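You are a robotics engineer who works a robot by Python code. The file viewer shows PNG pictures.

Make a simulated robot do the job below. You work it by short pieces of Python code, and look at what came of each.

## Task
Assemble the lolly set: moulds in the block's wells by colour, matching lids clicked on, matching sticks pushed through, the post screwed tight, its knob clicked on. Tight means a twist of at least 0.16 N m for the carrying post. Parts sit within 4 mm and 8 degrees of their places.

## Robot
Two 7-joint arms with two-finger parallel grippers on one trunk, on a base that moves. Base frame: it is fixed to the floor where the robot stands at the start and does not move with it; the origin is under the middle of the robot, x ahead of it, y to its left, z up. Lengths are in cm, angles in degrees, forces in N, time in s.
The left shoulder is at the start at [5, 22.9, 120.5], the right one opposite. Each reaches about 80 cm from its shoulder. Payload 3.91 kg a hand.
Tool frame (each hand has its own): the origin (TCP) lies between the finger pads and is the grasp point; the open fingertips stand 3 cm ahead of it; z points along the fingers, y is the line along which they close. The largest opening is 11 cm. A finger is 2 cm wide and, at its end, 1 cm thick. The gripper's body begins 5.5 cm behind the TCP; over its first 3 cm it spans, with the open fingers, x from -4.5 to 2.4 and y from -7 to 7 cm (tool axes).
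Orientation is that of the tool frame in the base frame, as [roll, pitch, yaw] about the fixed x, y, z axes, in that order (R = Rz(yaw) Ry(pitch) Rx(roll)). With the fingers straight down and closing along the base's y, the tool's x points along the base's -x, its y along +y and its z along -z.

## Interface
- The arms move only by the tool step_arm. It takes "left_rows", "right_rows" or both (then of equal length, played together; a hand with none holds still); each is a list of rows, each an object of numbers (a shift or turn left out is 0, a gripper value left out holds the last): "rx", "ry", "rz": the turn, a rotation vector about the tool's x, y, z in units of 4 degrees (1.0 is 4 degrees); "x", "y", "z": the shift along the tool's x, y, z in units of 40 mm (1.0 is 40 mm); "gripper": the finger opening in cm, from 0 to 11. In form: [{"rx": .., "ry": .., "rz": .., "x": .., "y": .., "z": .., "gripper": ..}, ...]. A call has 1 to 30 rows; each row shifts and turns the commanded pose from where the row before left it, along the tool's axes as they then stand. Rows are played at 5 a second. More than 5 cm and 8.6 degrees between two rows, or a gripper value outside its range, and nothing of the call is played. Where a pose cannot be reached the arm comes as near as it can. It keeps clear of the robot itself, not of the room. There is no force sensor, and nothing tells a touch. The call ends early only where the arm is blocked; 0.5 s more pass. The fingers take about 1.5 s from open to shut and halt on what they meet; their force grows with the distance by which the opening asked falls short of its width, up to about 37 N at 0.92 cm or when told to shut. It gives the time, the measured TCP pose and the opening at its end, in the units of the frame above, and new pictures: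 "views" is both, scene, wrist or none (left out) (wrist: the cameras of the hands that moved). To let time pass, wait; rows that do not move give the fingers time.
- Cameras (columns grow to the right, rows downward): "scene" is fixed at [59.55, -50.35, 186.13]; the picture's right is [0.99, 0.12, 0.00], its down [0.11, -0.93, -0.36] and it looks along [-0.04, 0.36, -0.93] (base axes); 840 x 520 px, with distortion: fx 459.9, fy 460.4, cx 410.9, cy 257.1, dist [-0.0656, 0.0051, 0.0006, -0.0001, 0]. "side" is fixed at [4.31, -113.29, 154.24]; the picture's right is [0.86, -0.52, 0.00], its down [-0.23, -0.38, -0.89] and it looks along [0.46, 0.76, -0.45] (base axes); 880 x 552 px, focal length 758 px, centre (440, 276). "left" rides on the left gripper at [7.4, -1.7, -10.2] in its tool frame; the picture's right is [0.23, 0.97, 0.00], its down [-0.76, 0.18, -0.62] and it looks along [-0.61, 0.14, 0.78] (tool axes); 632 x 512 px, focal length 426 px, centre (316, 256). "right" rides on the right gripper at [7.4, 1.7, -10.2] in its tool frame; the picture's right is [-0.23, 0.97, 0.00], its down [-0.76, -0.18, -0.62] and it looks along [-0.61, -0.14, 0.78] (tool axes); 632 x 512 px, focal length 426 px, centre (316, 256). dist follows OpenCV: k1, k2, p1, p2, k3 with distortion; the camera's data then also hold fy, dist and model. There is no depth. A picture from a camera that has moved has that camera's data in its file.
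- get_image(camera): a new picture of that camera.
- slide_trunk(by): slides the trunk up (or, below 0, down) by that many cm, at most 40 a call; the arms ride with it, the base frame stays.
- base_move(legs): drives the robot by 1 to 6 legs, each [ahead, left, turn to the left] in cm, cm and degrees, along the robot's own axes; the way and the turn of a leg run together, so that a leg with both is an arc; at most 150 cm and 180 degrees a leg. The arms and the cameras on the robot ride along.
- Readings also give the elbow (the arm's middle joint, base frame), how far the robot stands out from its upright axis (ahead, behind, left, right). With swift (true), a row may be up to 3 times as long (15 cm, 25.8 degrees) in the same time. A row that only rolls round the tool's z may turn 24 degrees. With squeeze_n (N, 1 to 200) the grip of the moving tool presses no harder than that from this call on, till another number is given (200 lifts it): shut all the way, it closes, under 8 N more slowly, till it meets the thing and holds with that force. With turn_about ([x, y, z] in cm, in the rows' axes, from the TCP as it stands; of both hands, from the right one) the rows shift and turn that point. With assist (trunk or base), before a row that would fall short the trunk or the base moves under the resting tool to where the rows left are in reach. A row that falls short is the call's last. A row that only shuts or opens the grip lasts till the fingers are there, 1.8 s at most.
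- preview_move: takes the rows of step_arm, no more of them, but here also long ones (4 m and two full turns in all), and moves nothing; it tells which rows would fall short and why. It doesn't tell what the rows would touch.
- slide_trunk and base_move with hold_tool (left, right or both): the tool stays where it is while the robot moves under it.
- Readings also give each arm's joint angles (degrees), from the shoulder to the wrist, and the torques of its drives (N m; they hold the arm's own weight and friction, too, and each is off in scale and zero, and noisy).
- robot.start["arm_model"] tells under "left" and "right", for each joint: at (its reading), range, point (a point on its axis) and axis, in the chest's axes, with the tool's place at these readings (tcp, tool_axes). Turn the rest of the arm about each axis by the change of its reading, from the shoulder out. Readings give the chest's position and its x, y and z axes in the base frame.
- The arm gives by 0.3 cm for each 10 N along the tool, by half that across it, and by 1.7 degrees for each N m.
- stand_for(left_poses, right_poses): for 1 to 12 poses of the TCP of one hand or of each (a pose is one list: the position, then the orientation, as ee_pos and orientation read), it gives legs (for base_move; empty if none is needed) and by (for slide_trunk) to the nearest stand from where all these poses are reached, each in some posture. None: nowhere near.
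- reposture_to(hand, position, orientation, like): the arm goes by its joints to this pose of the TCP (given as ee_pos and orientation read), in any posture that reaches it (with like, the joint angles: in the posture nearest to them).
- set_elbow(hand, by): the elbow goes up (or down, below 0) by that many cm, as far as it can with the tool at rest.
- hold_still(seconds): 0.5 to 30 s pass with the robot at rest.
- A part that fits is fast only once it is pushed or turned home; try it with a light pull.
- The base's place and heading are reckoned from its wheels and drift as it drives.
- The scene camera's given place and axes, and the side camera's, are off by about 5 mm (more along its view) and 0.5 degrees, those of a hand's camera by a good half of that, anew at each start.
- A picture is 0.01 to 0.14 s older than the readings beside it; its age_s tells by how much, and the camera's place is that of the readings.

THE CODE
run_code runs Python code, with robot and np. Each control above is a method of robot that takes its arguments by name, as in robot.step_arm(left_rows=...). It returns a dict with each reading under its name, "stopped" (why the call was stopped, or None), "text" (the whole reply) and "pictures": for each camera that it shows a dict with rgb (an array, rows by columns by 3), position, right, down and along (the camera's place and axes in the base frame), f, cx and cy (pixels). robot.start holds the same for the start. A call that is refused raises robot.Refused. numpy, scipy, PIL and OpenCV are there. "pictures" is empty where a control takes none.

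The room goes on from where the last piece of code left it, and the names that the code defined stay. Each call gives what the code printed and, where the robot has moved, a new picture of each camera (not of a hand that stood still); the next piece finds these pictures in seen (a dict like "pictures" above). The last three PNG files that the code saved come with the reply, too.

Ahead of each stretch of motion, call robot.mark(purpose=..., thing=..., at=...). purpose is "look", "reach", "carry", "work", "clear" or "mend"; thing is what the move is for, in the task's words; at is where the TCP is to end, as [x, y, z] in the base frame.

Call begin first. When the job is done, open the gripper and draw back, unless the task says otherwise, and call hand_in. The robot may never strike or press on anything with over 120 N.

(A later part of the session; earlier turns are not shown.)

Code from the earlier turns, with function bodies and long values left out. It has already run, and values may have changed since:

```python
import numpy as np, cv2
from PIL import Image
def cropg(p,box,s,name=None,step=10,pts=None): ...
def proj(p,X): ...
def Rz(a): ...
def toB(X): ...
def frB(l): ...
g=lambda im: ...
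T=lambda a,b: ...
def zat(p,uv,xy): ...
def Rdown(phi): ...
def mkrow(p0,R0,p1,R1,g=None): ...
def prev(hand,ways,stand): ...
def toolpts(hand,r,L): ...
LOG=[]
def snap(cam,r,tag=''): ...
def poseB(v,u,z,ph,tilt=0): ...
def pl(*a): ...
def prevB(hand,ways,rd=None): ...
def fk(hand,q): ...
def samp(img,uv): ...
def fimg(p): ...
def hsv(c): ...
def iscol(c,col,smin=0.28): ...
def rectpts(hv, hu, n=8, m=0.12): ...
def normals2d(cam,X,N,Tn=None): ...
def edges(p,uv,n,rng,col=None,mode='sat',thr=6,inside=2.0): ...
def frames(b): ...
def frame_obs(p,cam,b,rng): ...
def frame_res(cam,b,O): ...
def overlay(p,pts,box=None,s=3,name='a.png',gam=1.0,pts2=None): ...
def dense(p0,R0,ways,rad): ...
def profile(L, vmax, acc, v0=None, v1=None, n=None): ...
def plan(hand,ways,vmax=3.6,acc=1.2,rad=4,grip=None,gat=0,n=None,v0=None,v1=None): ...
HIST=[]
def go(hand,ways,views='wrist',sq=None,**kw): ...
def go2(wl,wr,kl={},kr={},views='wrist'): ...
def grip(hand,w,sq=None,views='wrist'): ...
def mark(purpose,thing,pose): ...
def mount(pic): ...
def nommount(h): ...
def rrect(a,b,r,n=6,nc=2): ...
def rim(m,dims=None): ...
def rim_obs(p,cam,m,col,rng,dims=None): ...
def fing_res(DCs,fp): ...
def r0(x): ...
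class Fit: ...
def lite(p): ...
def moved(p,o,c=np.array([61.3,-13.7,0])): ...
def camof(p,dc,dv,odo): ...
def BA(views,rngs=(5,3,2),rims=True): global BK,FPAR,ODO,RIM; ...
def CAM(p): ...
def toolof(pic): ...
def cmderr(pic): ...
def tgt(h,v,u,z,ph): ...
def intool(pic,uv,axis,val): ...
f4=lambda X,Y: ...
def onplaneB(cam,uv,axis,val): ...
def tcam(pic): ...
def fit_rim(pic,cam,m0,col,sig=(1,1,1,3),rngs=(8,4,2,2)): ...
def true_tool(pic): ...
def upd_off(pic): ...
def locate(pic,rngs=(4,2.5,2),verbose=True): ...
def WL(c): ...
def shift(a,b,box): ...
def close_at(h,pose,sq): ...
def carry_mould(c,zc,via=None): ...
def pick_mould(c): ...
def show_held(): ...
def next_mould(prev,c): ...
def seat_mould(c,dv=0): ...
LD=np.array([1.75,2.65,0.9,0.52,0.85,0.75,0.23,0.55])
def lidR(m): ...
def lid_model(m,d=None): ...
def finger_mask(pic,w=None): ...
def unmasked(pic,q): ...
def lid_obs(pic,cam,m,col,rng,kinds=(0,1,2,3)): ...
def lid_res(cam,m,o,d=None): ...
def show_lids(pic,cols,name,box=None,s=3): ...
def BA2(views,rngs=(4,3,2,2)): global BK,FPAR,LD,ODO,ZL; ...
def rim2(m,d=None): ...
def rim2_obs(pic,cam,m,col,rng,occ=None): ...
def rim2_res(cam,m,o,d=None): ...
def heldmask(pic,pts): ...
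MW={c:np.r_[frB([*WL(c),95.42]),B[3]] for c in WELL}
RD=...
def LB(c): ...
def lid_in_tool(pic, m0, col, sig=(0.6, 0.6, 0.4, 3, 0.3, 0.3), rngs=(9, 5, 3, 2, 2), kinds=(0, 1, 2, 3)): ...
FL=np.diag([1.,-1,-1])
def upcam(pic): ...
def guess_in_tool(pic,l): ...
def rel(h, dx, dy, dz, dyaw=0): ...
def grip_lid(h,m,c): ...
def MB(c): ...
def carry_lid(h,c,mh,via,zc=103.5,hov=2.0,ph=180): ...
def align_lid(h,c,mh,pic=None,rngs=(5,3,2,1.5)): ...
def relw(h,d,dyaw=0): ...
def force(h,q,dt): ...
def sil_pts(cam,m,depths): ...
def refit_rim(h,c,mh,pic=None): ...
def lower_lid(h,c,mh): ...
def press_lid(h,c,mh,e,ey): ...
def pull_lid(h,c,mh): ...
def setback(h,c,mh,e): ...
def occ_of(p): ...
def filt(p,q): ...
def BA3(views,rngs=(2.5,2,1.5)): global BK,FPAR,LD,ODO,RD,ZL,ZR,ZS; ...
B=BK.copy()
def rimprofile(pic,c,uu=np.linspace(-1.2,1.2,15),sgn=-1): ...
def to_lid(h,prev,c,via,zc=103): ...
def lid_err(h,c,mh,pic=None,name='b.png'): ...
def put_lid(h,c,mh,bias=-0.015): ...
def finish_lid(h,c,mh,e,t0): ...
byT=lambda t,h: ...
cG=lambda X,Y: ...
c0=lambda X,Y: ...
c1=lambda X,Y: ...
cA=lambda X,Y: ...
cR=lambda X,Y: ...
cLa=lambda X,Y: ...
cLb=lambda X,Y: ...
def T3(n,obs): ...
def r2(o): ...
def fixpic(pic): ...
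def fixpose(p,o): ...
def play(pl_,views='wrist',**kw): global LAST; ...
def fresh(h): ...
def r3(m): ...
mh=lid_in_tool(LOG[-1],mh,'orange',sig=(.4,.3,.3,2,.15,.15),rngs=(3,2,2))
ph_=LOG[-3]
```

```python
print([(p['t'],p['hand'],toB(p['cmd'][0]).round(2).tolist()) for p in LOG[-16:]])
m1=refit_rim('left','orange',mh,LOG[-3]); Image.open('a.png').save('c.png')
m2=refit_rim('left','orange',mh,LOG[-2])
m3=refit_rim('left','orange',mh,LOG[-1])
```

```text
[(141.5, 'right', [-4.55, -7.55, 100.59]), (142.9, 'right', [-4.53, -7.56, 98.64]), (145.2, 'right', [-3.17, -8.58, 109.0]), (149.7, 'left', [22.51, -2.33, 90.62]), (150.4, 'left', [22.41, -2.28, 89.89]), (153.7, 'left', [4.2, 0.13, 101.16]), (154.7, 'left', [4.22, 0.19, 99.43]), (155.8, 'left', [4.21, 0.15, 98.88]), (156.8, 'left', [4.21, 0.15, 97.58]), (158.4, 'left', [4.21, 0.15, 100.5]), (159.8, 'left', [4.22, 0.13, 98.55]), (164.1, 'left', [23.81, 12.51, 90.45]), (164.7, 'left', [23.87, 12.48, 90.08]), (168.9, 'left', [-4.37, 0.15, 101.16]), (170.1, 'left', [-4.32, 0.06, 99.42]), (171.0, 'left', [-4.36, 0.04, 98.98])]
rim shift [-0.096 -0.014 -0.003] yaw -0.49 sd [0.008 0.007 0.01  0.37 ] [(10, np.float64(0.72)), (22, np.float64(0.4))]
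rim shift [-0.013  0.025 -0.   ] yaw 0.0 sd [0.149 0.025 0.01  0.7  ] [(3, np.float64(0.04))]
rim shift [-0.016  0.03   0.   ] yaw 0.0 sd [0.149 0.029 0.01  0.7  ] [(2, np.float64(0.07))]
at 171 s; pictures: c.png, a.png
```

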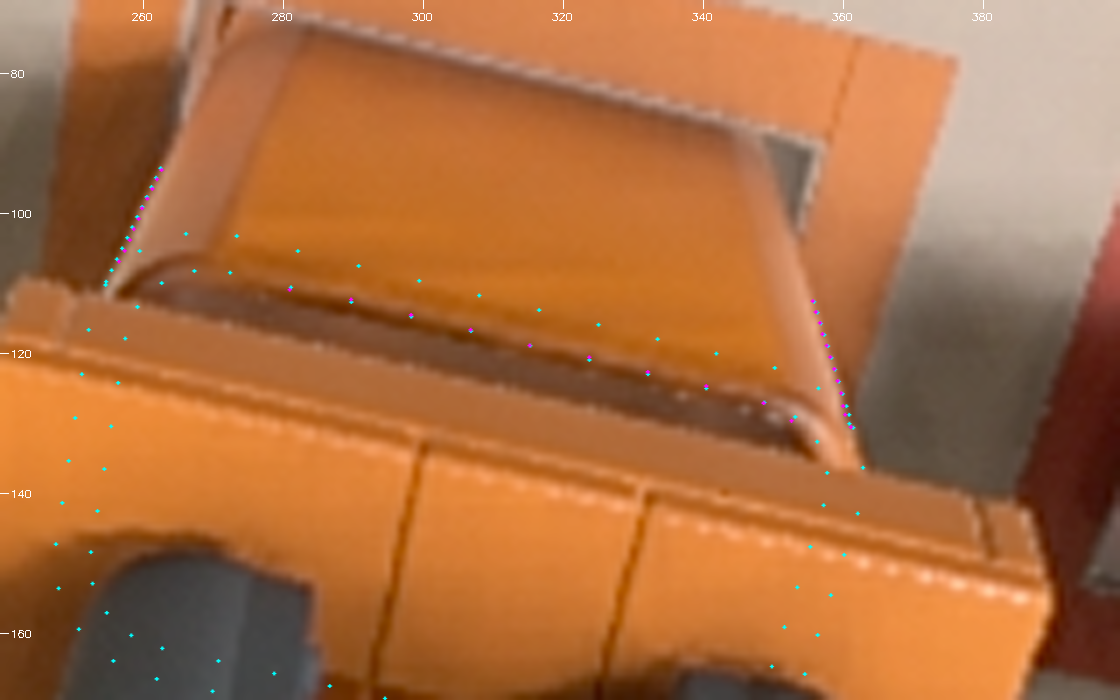

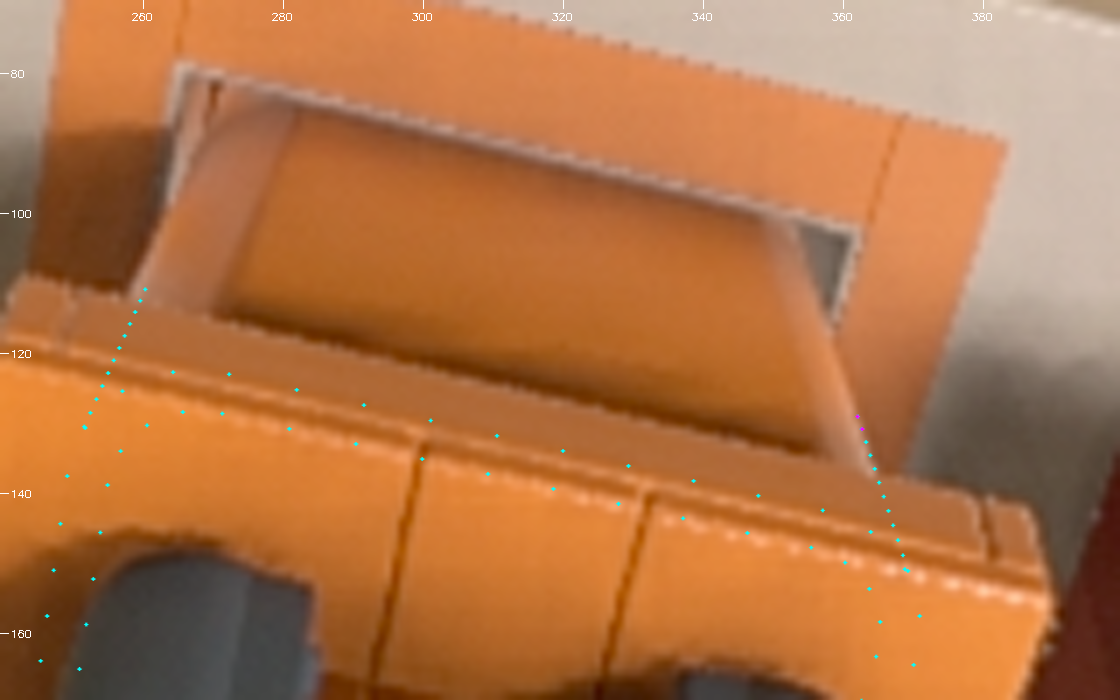

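```python
pb=[p for p in LOG if p['t']==153.7][0]; pb2=[p for p in LOG if p['t']==154.7][0]; pb3=[p for p in LOG if p['t']==155.8][0]
mhb=lid_in_tool(pb,mh,'blue',sig=(.4,.3,.3,2,.15,.15),rngs=(3,2,2)); mhb[4:]=0
mb=refit_rim('left','blue',mhb,pb); Image.open('a.png').save('c.png')
sv=MW['blue'].copy()
for p in (pb2,pb3): lid_err('left','blue',mhb,p,None)
mh2=lid_in_tool(LOG[-1],mh,'orange',sig=(.4,.3,.3,2,.15,.15),rngs=(3,2,2))
mh3=lid_in_tool(LOG[-1],mh,'orange',sig=(.4,.3,.3,2,2,2),rngs=(3,2,2))
mh4=lid_in_tool(pb3,mhb,'blue',sig=(.4,.3,.3,2,2,2),rngs=(3,2,2))
Image.fromarray(np.vstack([cropg(g(p['rgb']),(230,70,400,170),6,None,10) for p in (pb3,LOG[-1])])).save('a.png')
```

```text
lid in hand [-0.174  0.024 -3.154 -1.154  0.011  0.026] sd [0.017 0.008 0.033 0.278 0.148 0.148] n 25 rms 1.25
rim shift [-0.062 -0.003 -0.002] yaw 0.41 sd [0.007 0.006 0.01  0.357] [(13, np.float64(1.1)), (24, np.float64(0.2))]
dv [-0.09   0.062  0.088  0.02   0.06  -0.104] frames 48 0.34 {}
tool [ 4.363  0.111 99.669] off [ 0.144 -0.081  0.238] TO GO [-0.362 -0.035 -0.202] yaw 1.42
dv [-0.224 -0.061  0.087  0.005  0.105 -0.135] frames 50 0.29 {}
tool [ 4.394  0.023 99.077] off [ 0.187 -0.13   0.2  ] TO GO [-0.383  0.05   0.391] yaw 1.41
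lid in hand [-0.012 -0.004 -3.139 -0.051  0.032 -0.166] sd [0.012 0.006 0.025 0.195 0.147 0.14 ] n 57 rms 0.96
lid in hand [-0.01  -0.003 -3.136 -0.503  1.243 -1.349] sd [0.013 0.006 0.027 0.333 0.69  0.345] n 57 rms 0.77
lid in hand [-0.211 -0.011 -3.084  0.734 -0.354  3.285] sd [0.019 0.006 0.037 0.366 0.743 0.718] n 30 rms 0.71
at 171 s; pictures: c.png, a.png
```

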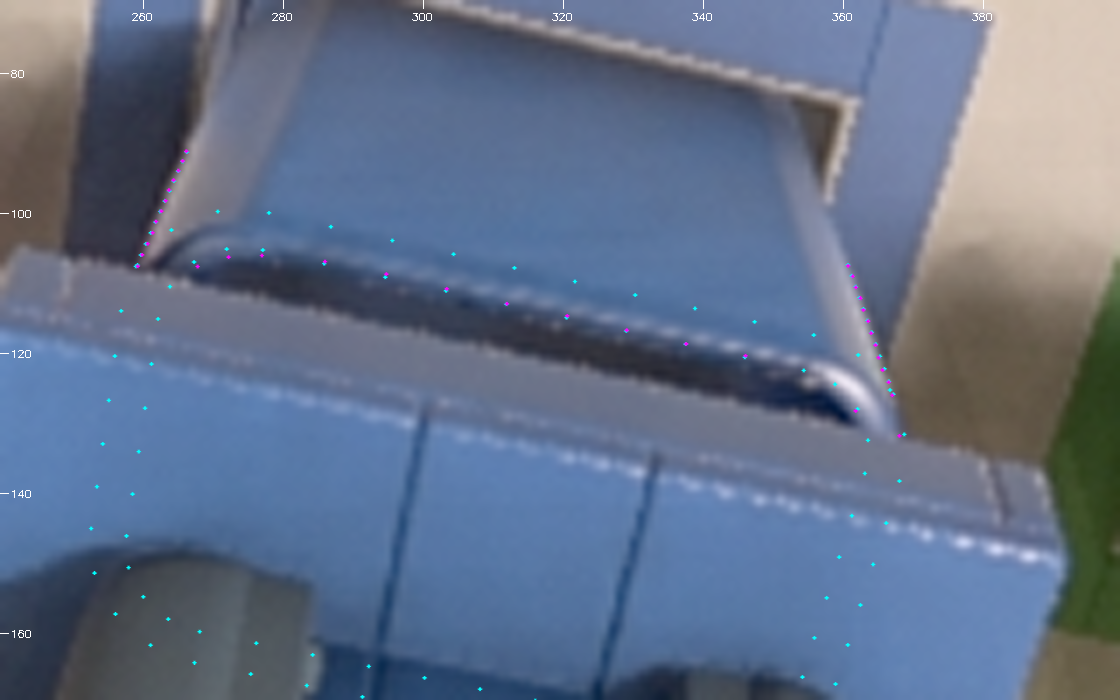

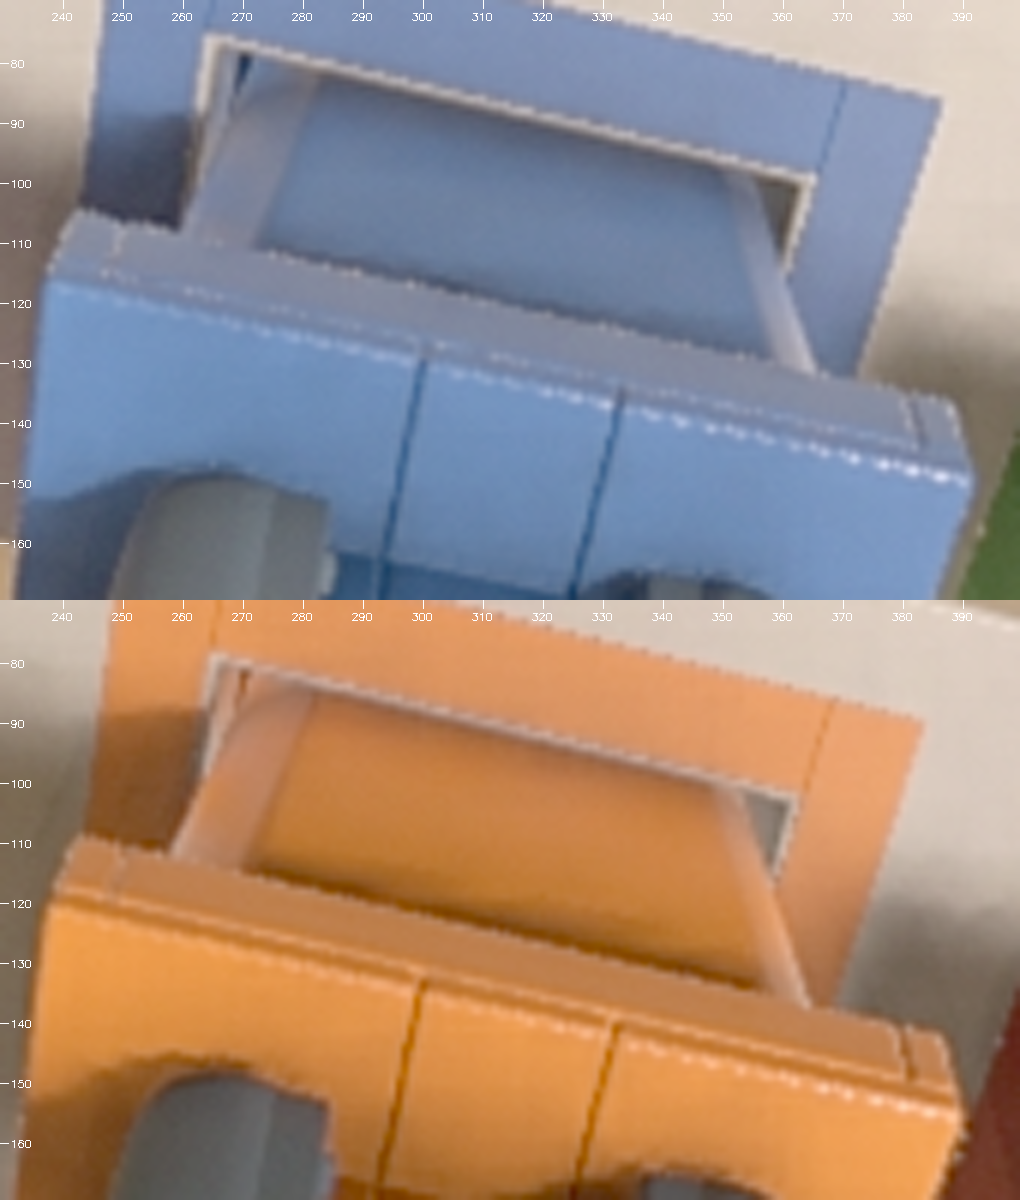

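```python
mhb=lid_in_tool(pb,np.array([0.16,0.02,-3.12,0,0,0]),'blue',sig=(.4,.3,.3,2,.15,.15),rngs=(4,3,2,2)); mhb[4:]=0
for p in (pb2,pb3): lid_err('left','blue',mhb,p,None)
mhb_=lid_in_tool(pb,mhb,'blue',sig=(.4,.3,.3,2,2,2),rngs=(3,2,2))
mho_=lid_in_tool(LOG[-3],mh,'orange',sig=(.4,.3,.3,2,2,2),rngs=(3,2,2))
for p,mm in ((pb,mhb),(pb2,mhb),(LOG[-3],mh),(LOG[-2],mh),(LOG[-1],mh)):
    pp,R=true_tool(p); print(p['t'],'tool up axis in block',((R@FL)[:,2]@Rz(B[3]))*57.3)
```

```text
lid in hand [ 0.185 -0.001 -3.096  0.617  0.035 -0.075] sd [0.012 0.006 0.027 0.198 0.147 0.143] n 50 rms 0.76
dv [-0.09   0.062  0.088  0.02   0.06  -0.104] frames 48 0.34 {}
tool [ 4.363  0.111 99.669] off [ 0.144 -0.081  0.238] TO GO [-0.003 -0.061 -0.257] yaw -0.35
dv [-0.224 -0.061  0.087  0.005  0.105 -0.135] frames 50 0.29 {}
tool [ 4.394  0.023 99.077] off [ 0.187 -0.13   0.2  ] TO GO [-0.024  0.024  0.334] yaw -0.36
lid in hand [ 0.185 -0.001 -3.098  0.267  0.989 -0.757] sd [0.014 0.006 0.034 0.326 0.671 0.473] n 50 rms 0.64
lid in hand [-0.014 -0.002 -3.134 -0.54   1.654 -0.663] sd [0.014 0.006 0.029 0.333 0.692 0.366] n 56 rms 0.75
153.7 tool up axis in block [-0.288  0.053 57.299]
154.7 tool up axis in block [-0.39   0.061 57.299]
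168.9 tool up axis in block [-0.099  0.284 57.299]
170.1 tool up axis in block [-0.068  0.19  57.3  ]
171.0 tool up axis in block [ 0.163  0.226 57.299]
at 171 s; pictures: a.png
```

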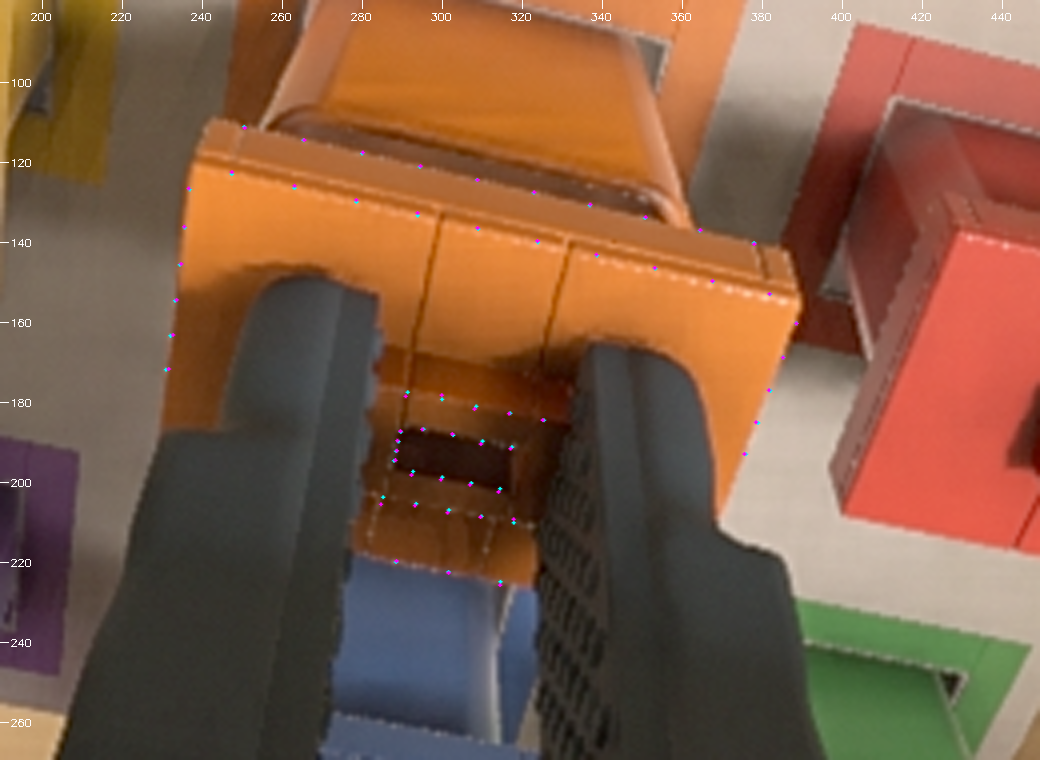

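```python
MW['orange'][:2]+=(Rz(B[3])@np.array([-0.034,-0.005,0]))[:2]; MW['orange'][3]-=0.45
mark('mend','orange lid',relw('left',[0,0,0.7]))
go('left',[relw('left',[-0.02,0,0.55],-0.1),relw('left',[-0.075,0,0.7],-0.5)],vmax=0.4,acc=0.4,rad=0.05)
e,ey=lid_err('left','orange',mh)
```

```text
left t 171.8 at [-4.49 -0.06 99.75] err [-0.06 -0.09  0.07] [-0.1  0.   0.2] w 1.69 q [105.1, 41.2, -109.7, 123.9, 94.2, -75.6, 102.0] chest z 120.28
dv [-0.069  0.154  0.142  0.025  0.092 -0.141] frames 60 0.3 {}
tool [-4.281 -0.    99.914] off [ 0.15  -0.038  0.237] TO GO [-0.004  0.035 -0.45 ] yaw -0.07
at 172 s; pictures: scene, left, side, b.png
```

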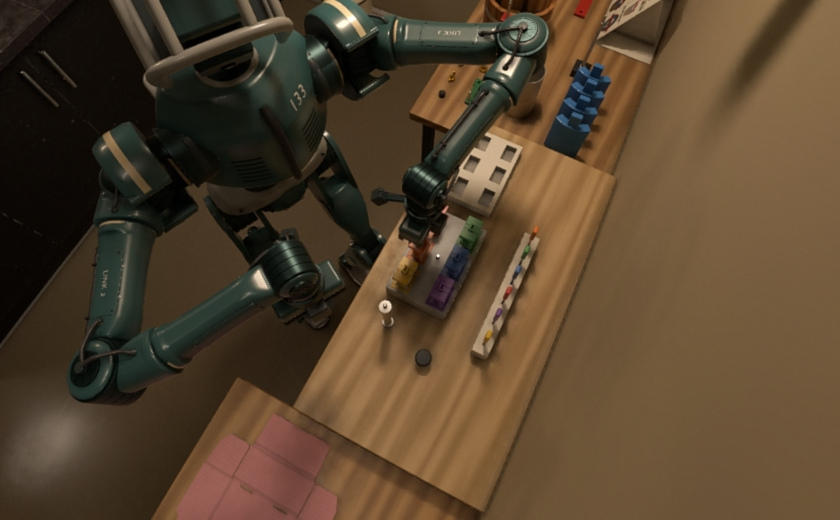

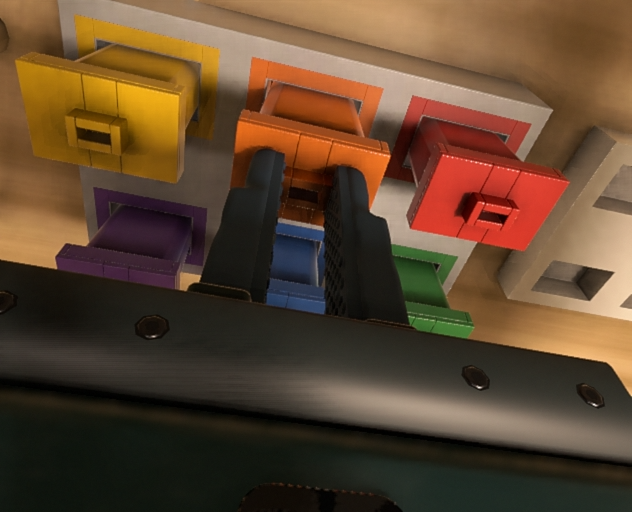

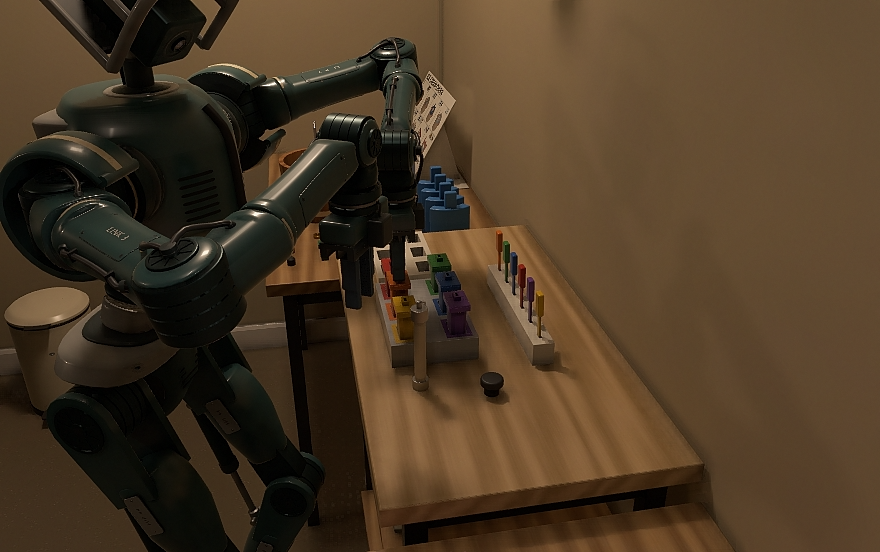

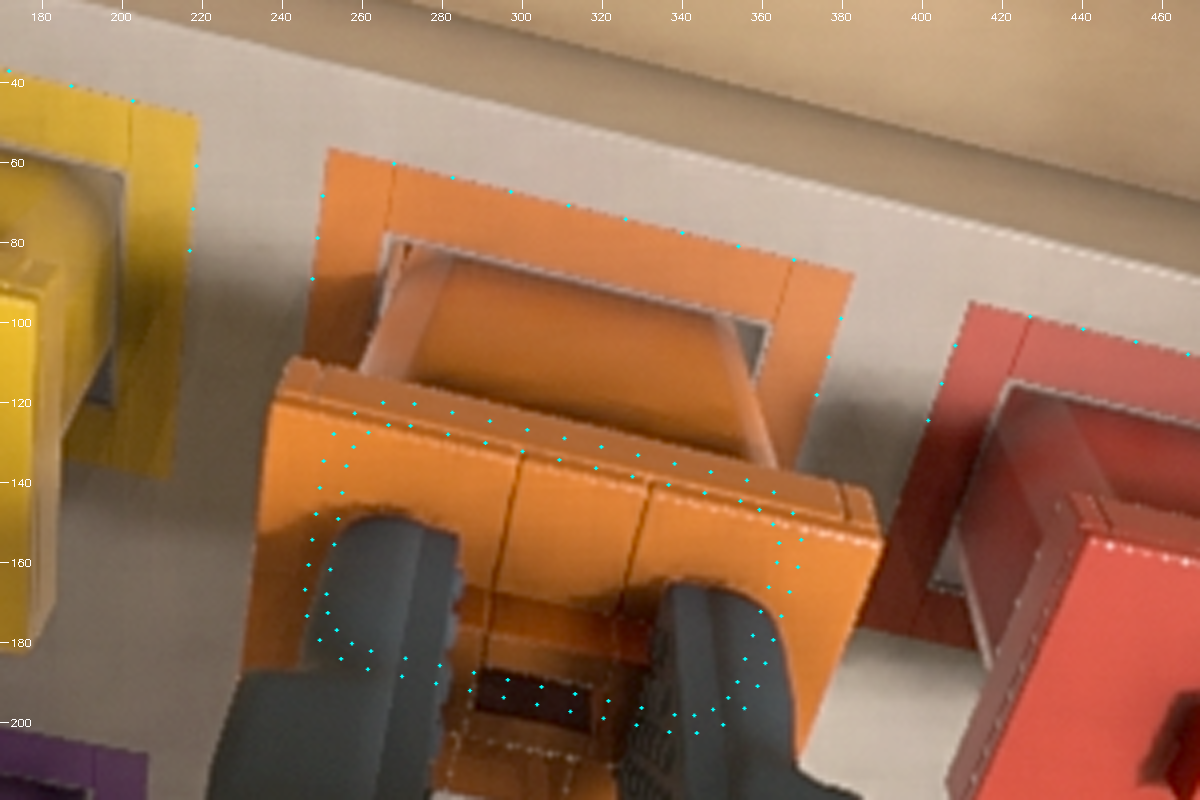

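```python
h='left'; t0=HIST[-1][6]; d=np.array([e[0]-0.005,e[1],0])*0.65
mark('carry','orange lid',relw(h,[0,0,e[2]-0.3]))
go(h,[relw(h,d+[0,0,-0.12]),relw(h,d+[0,0,e[2]-0.3])],vmax=0.2,acc=0.3,v0=0.12,v1=0.12,rad=0.04)
e,ey=lid_err(h,'orange',mh); print('force',force(h,HIST[-1][7],np.array(HIST[-1][6])-t0))
assert e[2]>0.1,'rests on the rim'
e,ey=finish_lid(h,'orange',mh,e,t0)
```

```text
left t 172.8 at [-4.52 -0.09 99.36] err [-0.08 -0.15  0.43] [-0.1 -0.4  0.1] w 1.69 q [104.6, 41.0, -110.0, 124.0, 93.1, -75.3, 102.5] chest z 120.31
dv [-0.046  0.087  0.029  0.005  0.087 -0.099] frames 60 0.35 {}
tool [-4.296 -0.059 99.58 ] off [ 0.141 -0.12   0.654] TO GO [-0.022  0.094 -0.117] yaw -0.05
force [-0.716  0.824 13.945]
Traceback (most recent call last):
  File "code86", line 5, in <module>
    assert e[2]>0.1,'rests on the rim'
           ^^^^^^^^
AssertionError: rests on the rim
at 173 s; pictures: scene, left, side, b.png
```

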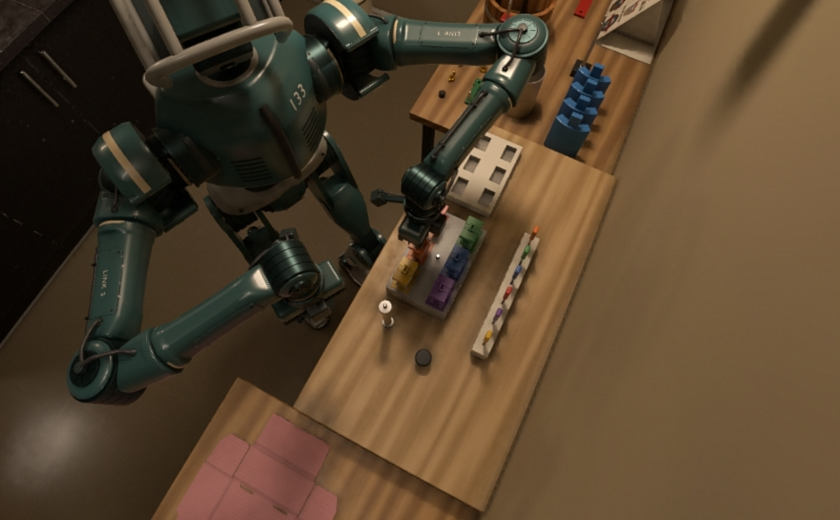

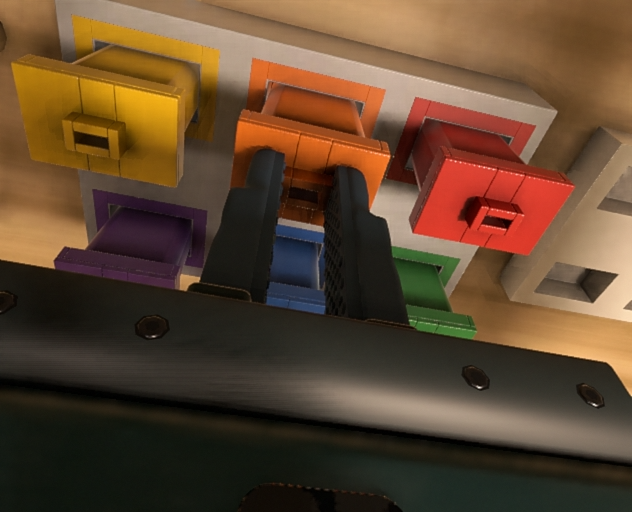

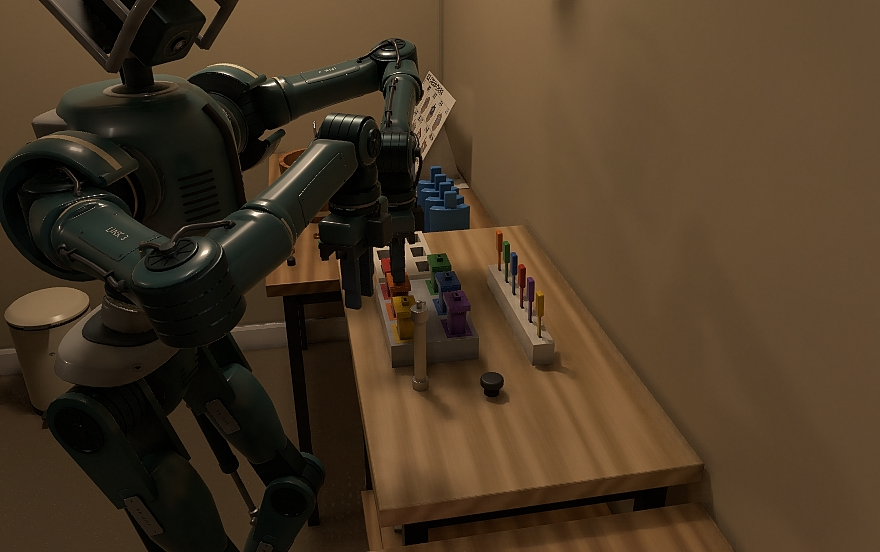

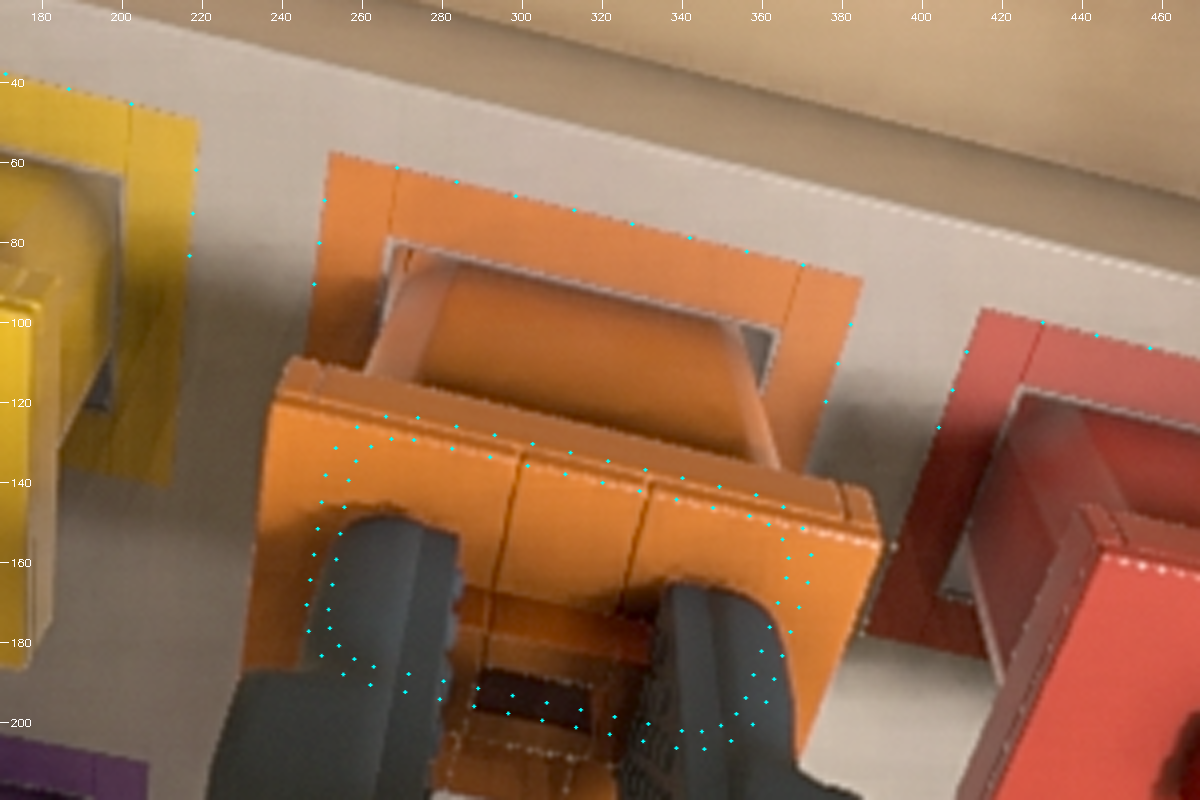

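```python
import cv2
def rect(pic,org,ax,ay,w,hh,s):
    cam=CAM(pic); a=np.arange(int(w*s))/s; b=np.arange(int(hh*s))/s
    A,Bb=np.meshgrid(a,b); X=np.asarray(org)+A[...,None]*np.asarray(ax)+Bb[...,None]*np.asarray(ay)
    Xw=X.reshape(-1,3)@Rz(B[3]).T+np.r_[B[:2],0]
    uv=proj(cam,Xw).reshape(A.shape+(2,)).astype(np.float32)
    return cv2.remap(pic['rgb'],uv[...,0],uv[...,1],cv2.INTER_CUBIC)
P5=[p for p in LOG if p['t']>=168.8]
ims=[rect(p,[-5.5,-3,94],[0,1,0],[0,0,-1],6,4,110) for p in P5]
prof=[]
for im in ims:
    r=im[int(1.9*110):int(2.5*110)].astype(float).mean(0); prof.append(r)
out=np.vstack([g(im)[int(1.0*110):int(3.2*110)] for im in ims]); Image.fromarray(out).save('a.png')
```

```text
at 173 s; pictures: a.png
```

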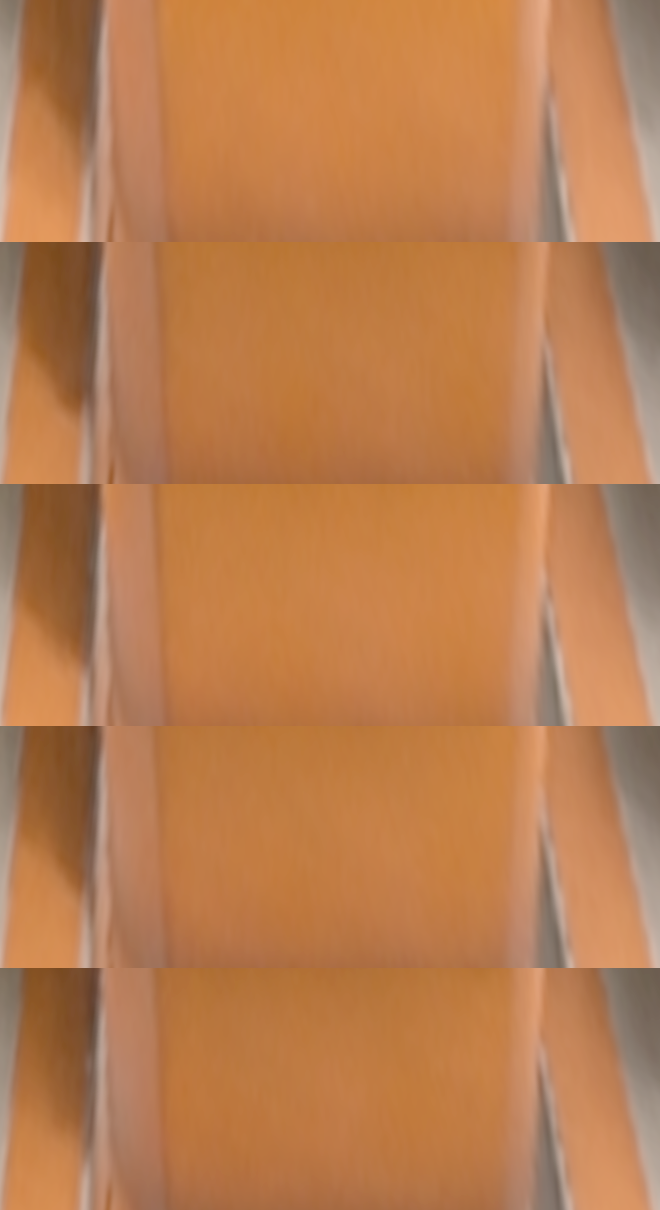

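```python
from scipy.ndimage import gaussian_filter1d as gf
def edgepos(im,rows,x0,x1,ch):
    r=im[rows[0]:rows[1]].astype(float).mean(0)@np.array(ch); d=np.abs(gf(r,2.5,order=1)); i=x0+np.argmax(d[x0:x1]); 
    a,b,c=d[i-1:i+2]; return (i+0.5*(a-c)/(a-2*b+c))/110-3
for p,im in zip(P5,ims):
    print(p['t'],[round(edgepos(im,(110,190),*x),3) for x in [(92,112,[1,1,1]),(145,175,[0,0,1]),(505,530,[0,0,1]),(538,560,[1,1,1])]])
out=np.vstack([np.hstack([g(im)[60:260,60:200],g(im)[60:260,480:620]]) for im in ims]); Image.fromarray(cv2.resize(out,None,fx=3,fy=1)).save('a.png')
```

```text
168.9 [np.float64(-2.093), np.float64(-1.598), np.float64(1.719), np.float64(1.972)]
170.1 [np.float64(-2.093), np.float64(-1.599), np.float64(1.707), np.float64(1.957)]
171.0 [np.float64(-2.099), np.float64(-1.613), np.float64(1.716), np.float64(1.967)]
171.8 [np.float64(-2.1), np.float64(-1.602), np.float64(1.686), np.float64(1.952)]
172.8 [np.float64(-2.106), np.float64(-1.598), np.float64(1.658), np.float64(1.921)]
at 173 s; pictures: a.png
```

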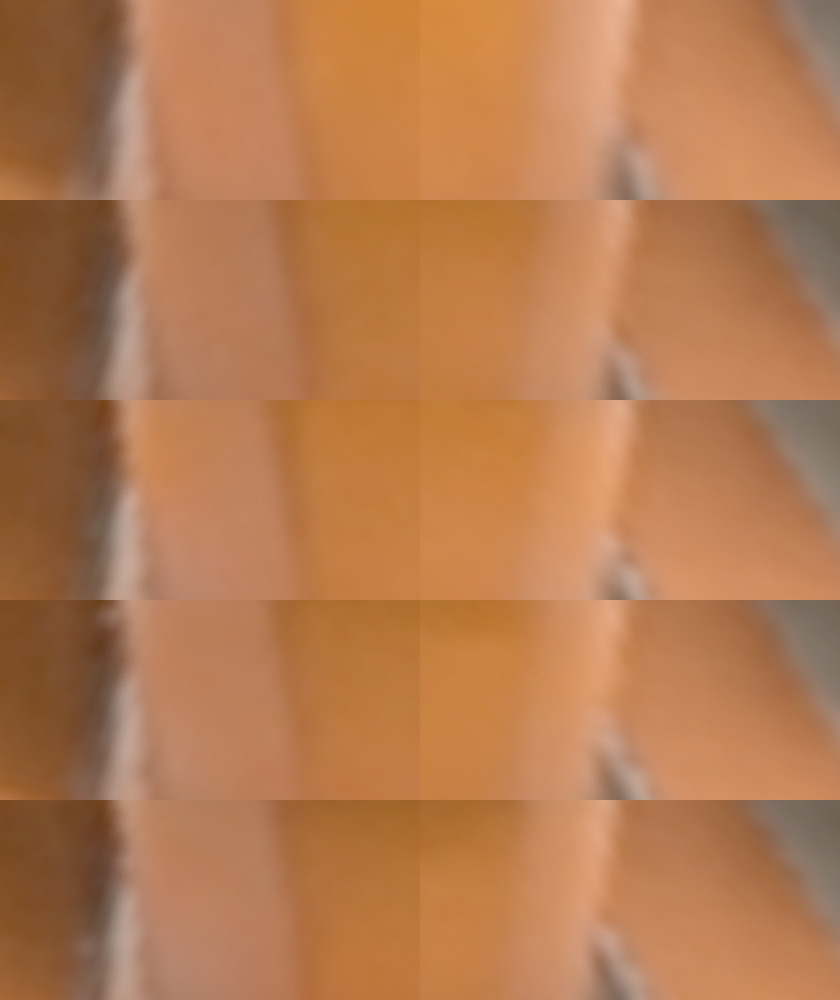

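```python
mark('mend','orange lid',relw('left',[0,0,2.3]))
go('left',[relw('left',[0,0,0.6]),relw('left',[0.04,0.05,2.4])],vmax=0.8,acc=0.4,rad=0.1)
mh=lid_in_tool(LOG[-1],mh,'orange',sig=(.4,.3,.3,2,.15,.15),rngs=(3,2,2)); mh[4:]=0
e,ey=lid_err('left','orange',mh,name=None)
m4=refit_rim('left','orange',mh)
P2=[P5[0],LOG[-1]]
ims=[rect(p,[-6.2,-3,95.28],[0,1,0],[1,0,0],6,1.8,190) for p in P2]
Image.fromarray(np.vstack([g(i) for i in ims])).save('b.png'); print(RD,LD)
```

```text
left t 174.3 at [ -4.44   0.09 101.26] err [-0.04 -0.02 -0.07] [ 0.2 -0.   0.1] w 1.69 q [106.5, 41.6, -108.1, 124.0, 96.4, -77.6, 101.5] chest z 120.29
lid in hand [-0.005 -0.005 -3.122 -0.037  0.032 -0.153] sd [0.013 0.006 0.026 0.193 0.147 0.139] n 57 rms 1.0
dv [-0.088 -0.055  0.17  -0.012  0.081 -0.092] frames 57 0.35 {}
tool [ -4.264   0.107 101.427] off [ 0.133 -0.003  0.101] TO GO [-0.013 -0.096 -1.992] yaw 0.02
rim shift [-0.046 -0.029 -0.002] yaw -0.24 sd [0.008 0.007 0.01  0.341] [(11, np.float64(0.88)), (22, np.float64(0.33))]
[1.188 2.085 0.517 0.211] [1.727 2.633 1.034 0.532 0.867 0.797 0.215 0.571]
at 174 s; pictures: scene, left, side, a.png, b.png
```

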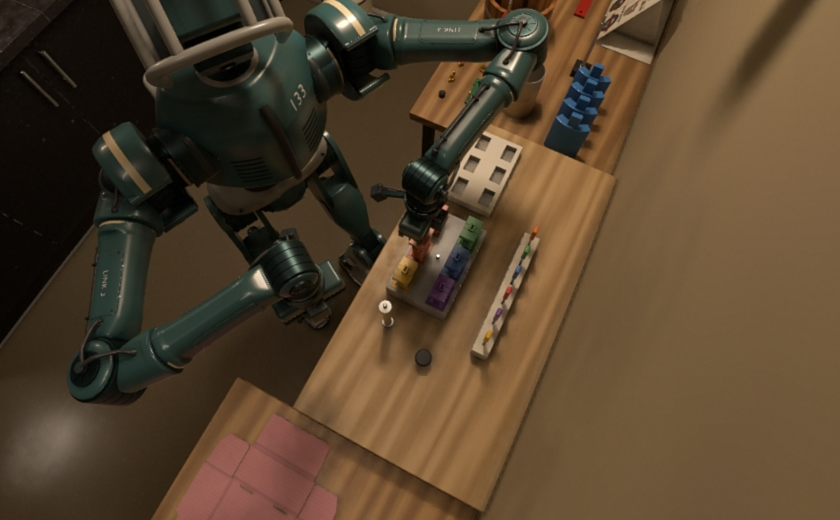

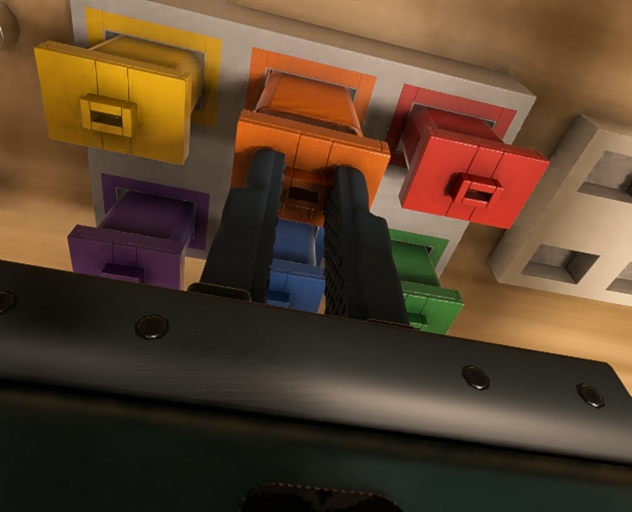

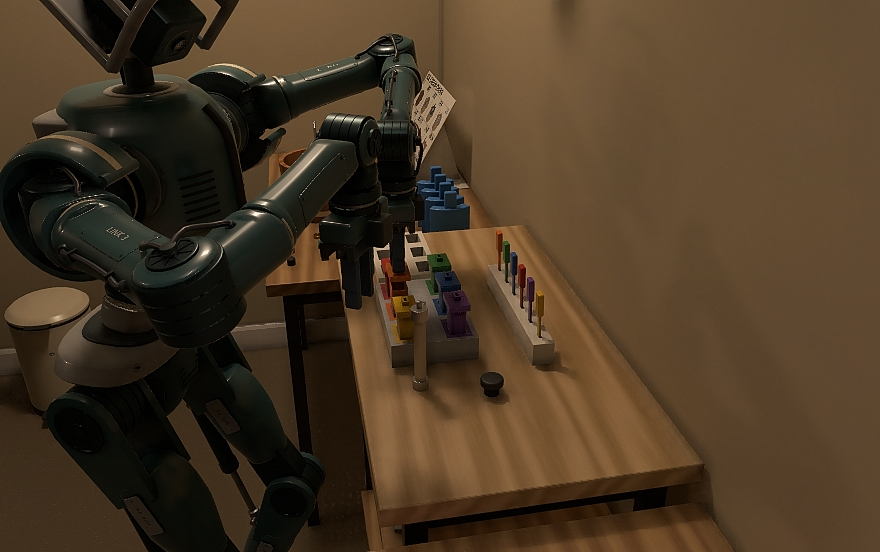

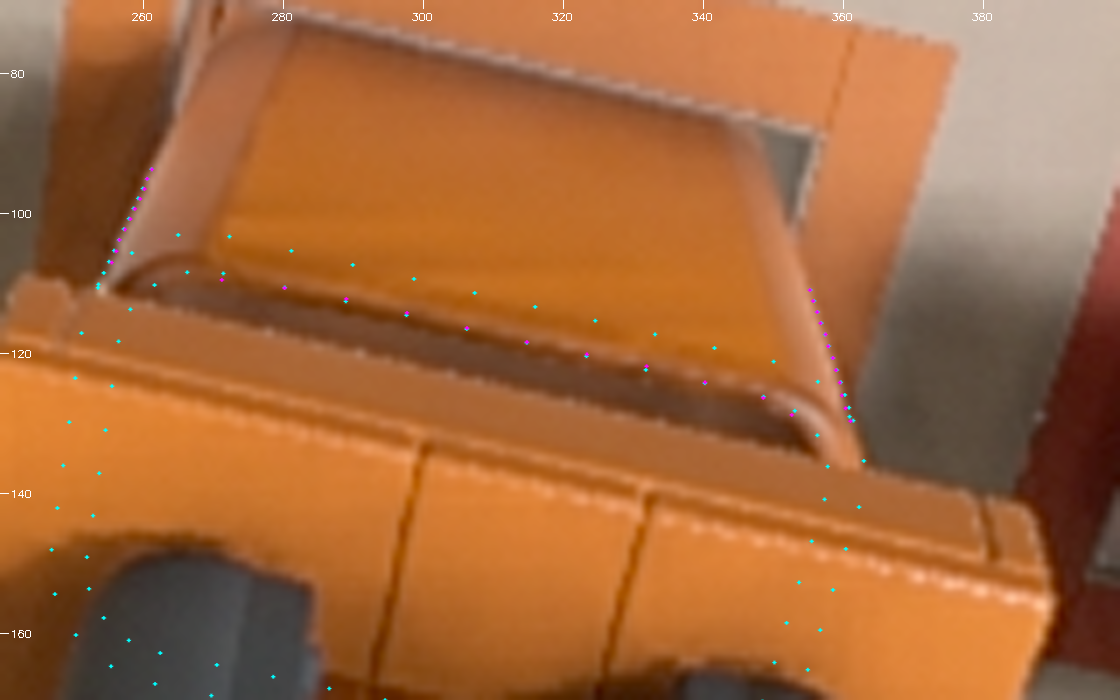

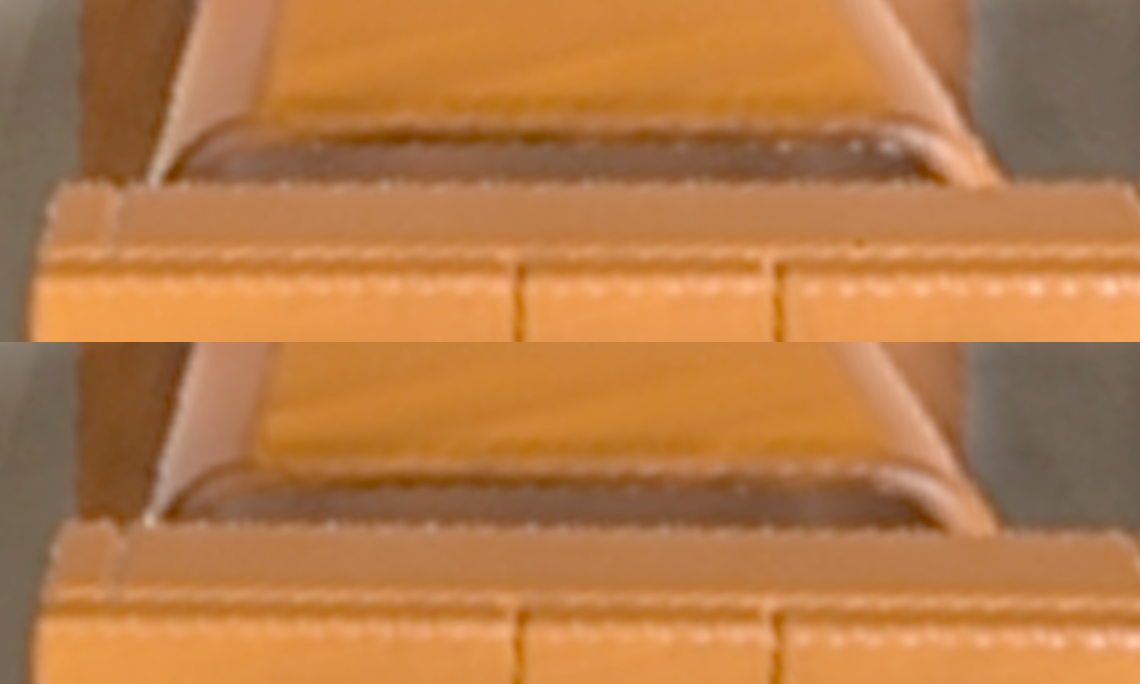

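```python
def slope(pic,vc,uc,z,u0,u1,half=0.22,ch=(1,1,1),s=200):
    im=rect(pic,[vc-half-0.1,uc+u0,z],[0,1,0],[1,0,0],u1-u0,2*half+0.2,s).astype(float)@np.array(ch)
    nb=8; W=im.shape[1]//nb; pr=np.array([gf(im[:,i*W:(i+1)*W].mean(1),2,order=1) for i in range(nb)]); sh=np.zeros(nb); y=np.arange(pr.shape[1]); sel=slice(20,-20)
    for it in range(4):
        ref=np.mean([np.interp(y+sh[i],y,pr[i]) for i in range(nb)],0)
        for i in range(nb):
            cand=np.arange(-15,15,0.1); sc=[np.dot(np.interp(y+c,y,pr[i])[sel],ref[sel]) for c in cand]; sh[i]=cand[np.argmax(sc)]
        sh-=sh.mean()
    uu=u0+(np.arange(nb)+.5)*W/s; k=np.polyfit(uu,sh/s,1)
    return -np.degrees(k[0]),np.std(sh/s-np.polyval(k,uu)),vc-half-0.1+np.argmin(ref[sel])/s+0.1,vc-half-0.1+np.argmax(ref[sel])/s+0.1
for p,c,mm in ((pb,'blue',mhb),(P5[0],'orange',mh),(LOG[-1],'orange',mh)):
    v,u=MB(c)[:2]; r=slope(p,v-1.28,u,95.3,-1.4,1.4,0.15)
    tp,R=true_tool(p); Ru=R@FL; lp=toB(tp+Ru@(mm[:3]+[LD[0],0,0])); 
    l=slope(p,lp[0],lp[1],lp[2],-2.2,2.2,0.12); l2=slope(p,lp[0],lp[1],lp[2]-LD[2],-2.2,2.2,0.1)
    print(p['t'],c,'rim yaw,res,dark edge-well v',np.round([r[0],r[1],r[2]-WL(c)[0]],3),'lid top edge',np.round(l[:2],3),np.round(np.array(l[2:])-lp[0],3),'bottom',np.round(l2[:2],3),'tool yaw',round((np.degrees(np.arctan2(Ru[1,0],Ru[0,0]))-B[3])%360-180,2))
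Image.fromarray(np.vstack([g(rect(p,[WL(c)[0]-2,-3,95.3],[0,1,0],[1,0,0],6,1.5,190)) for p,c in ((pb,'blue'),(P5[0],'orange'),(LOG[-1],'orange'))])).save('a.png')
```

```text
153.7 blue rim yaw,res,dark edge-well v [ 0.068  0.001 -1.261] lid top edge [0.552 0.002] [0.07 0.01] bottom [0.62  0.001] tool yaw -0.22
168.9 orange rim yaw,res,dark edge-well v [ 0.01   0.003 -1.336] lid top edge [0.074 0.001] [-0.08  0.  ] bottom [0.087 0.002] tool yaw 0.01
174.3 orange rim yaw,res,dark edge-well v [-0.136  0.004 -1.326] lid top edge [-0.688  0.001] [-0.08   0.005] bottom [-0.57   0.002] tool yaw -0.44
at 174 s; pictures: a.png
```

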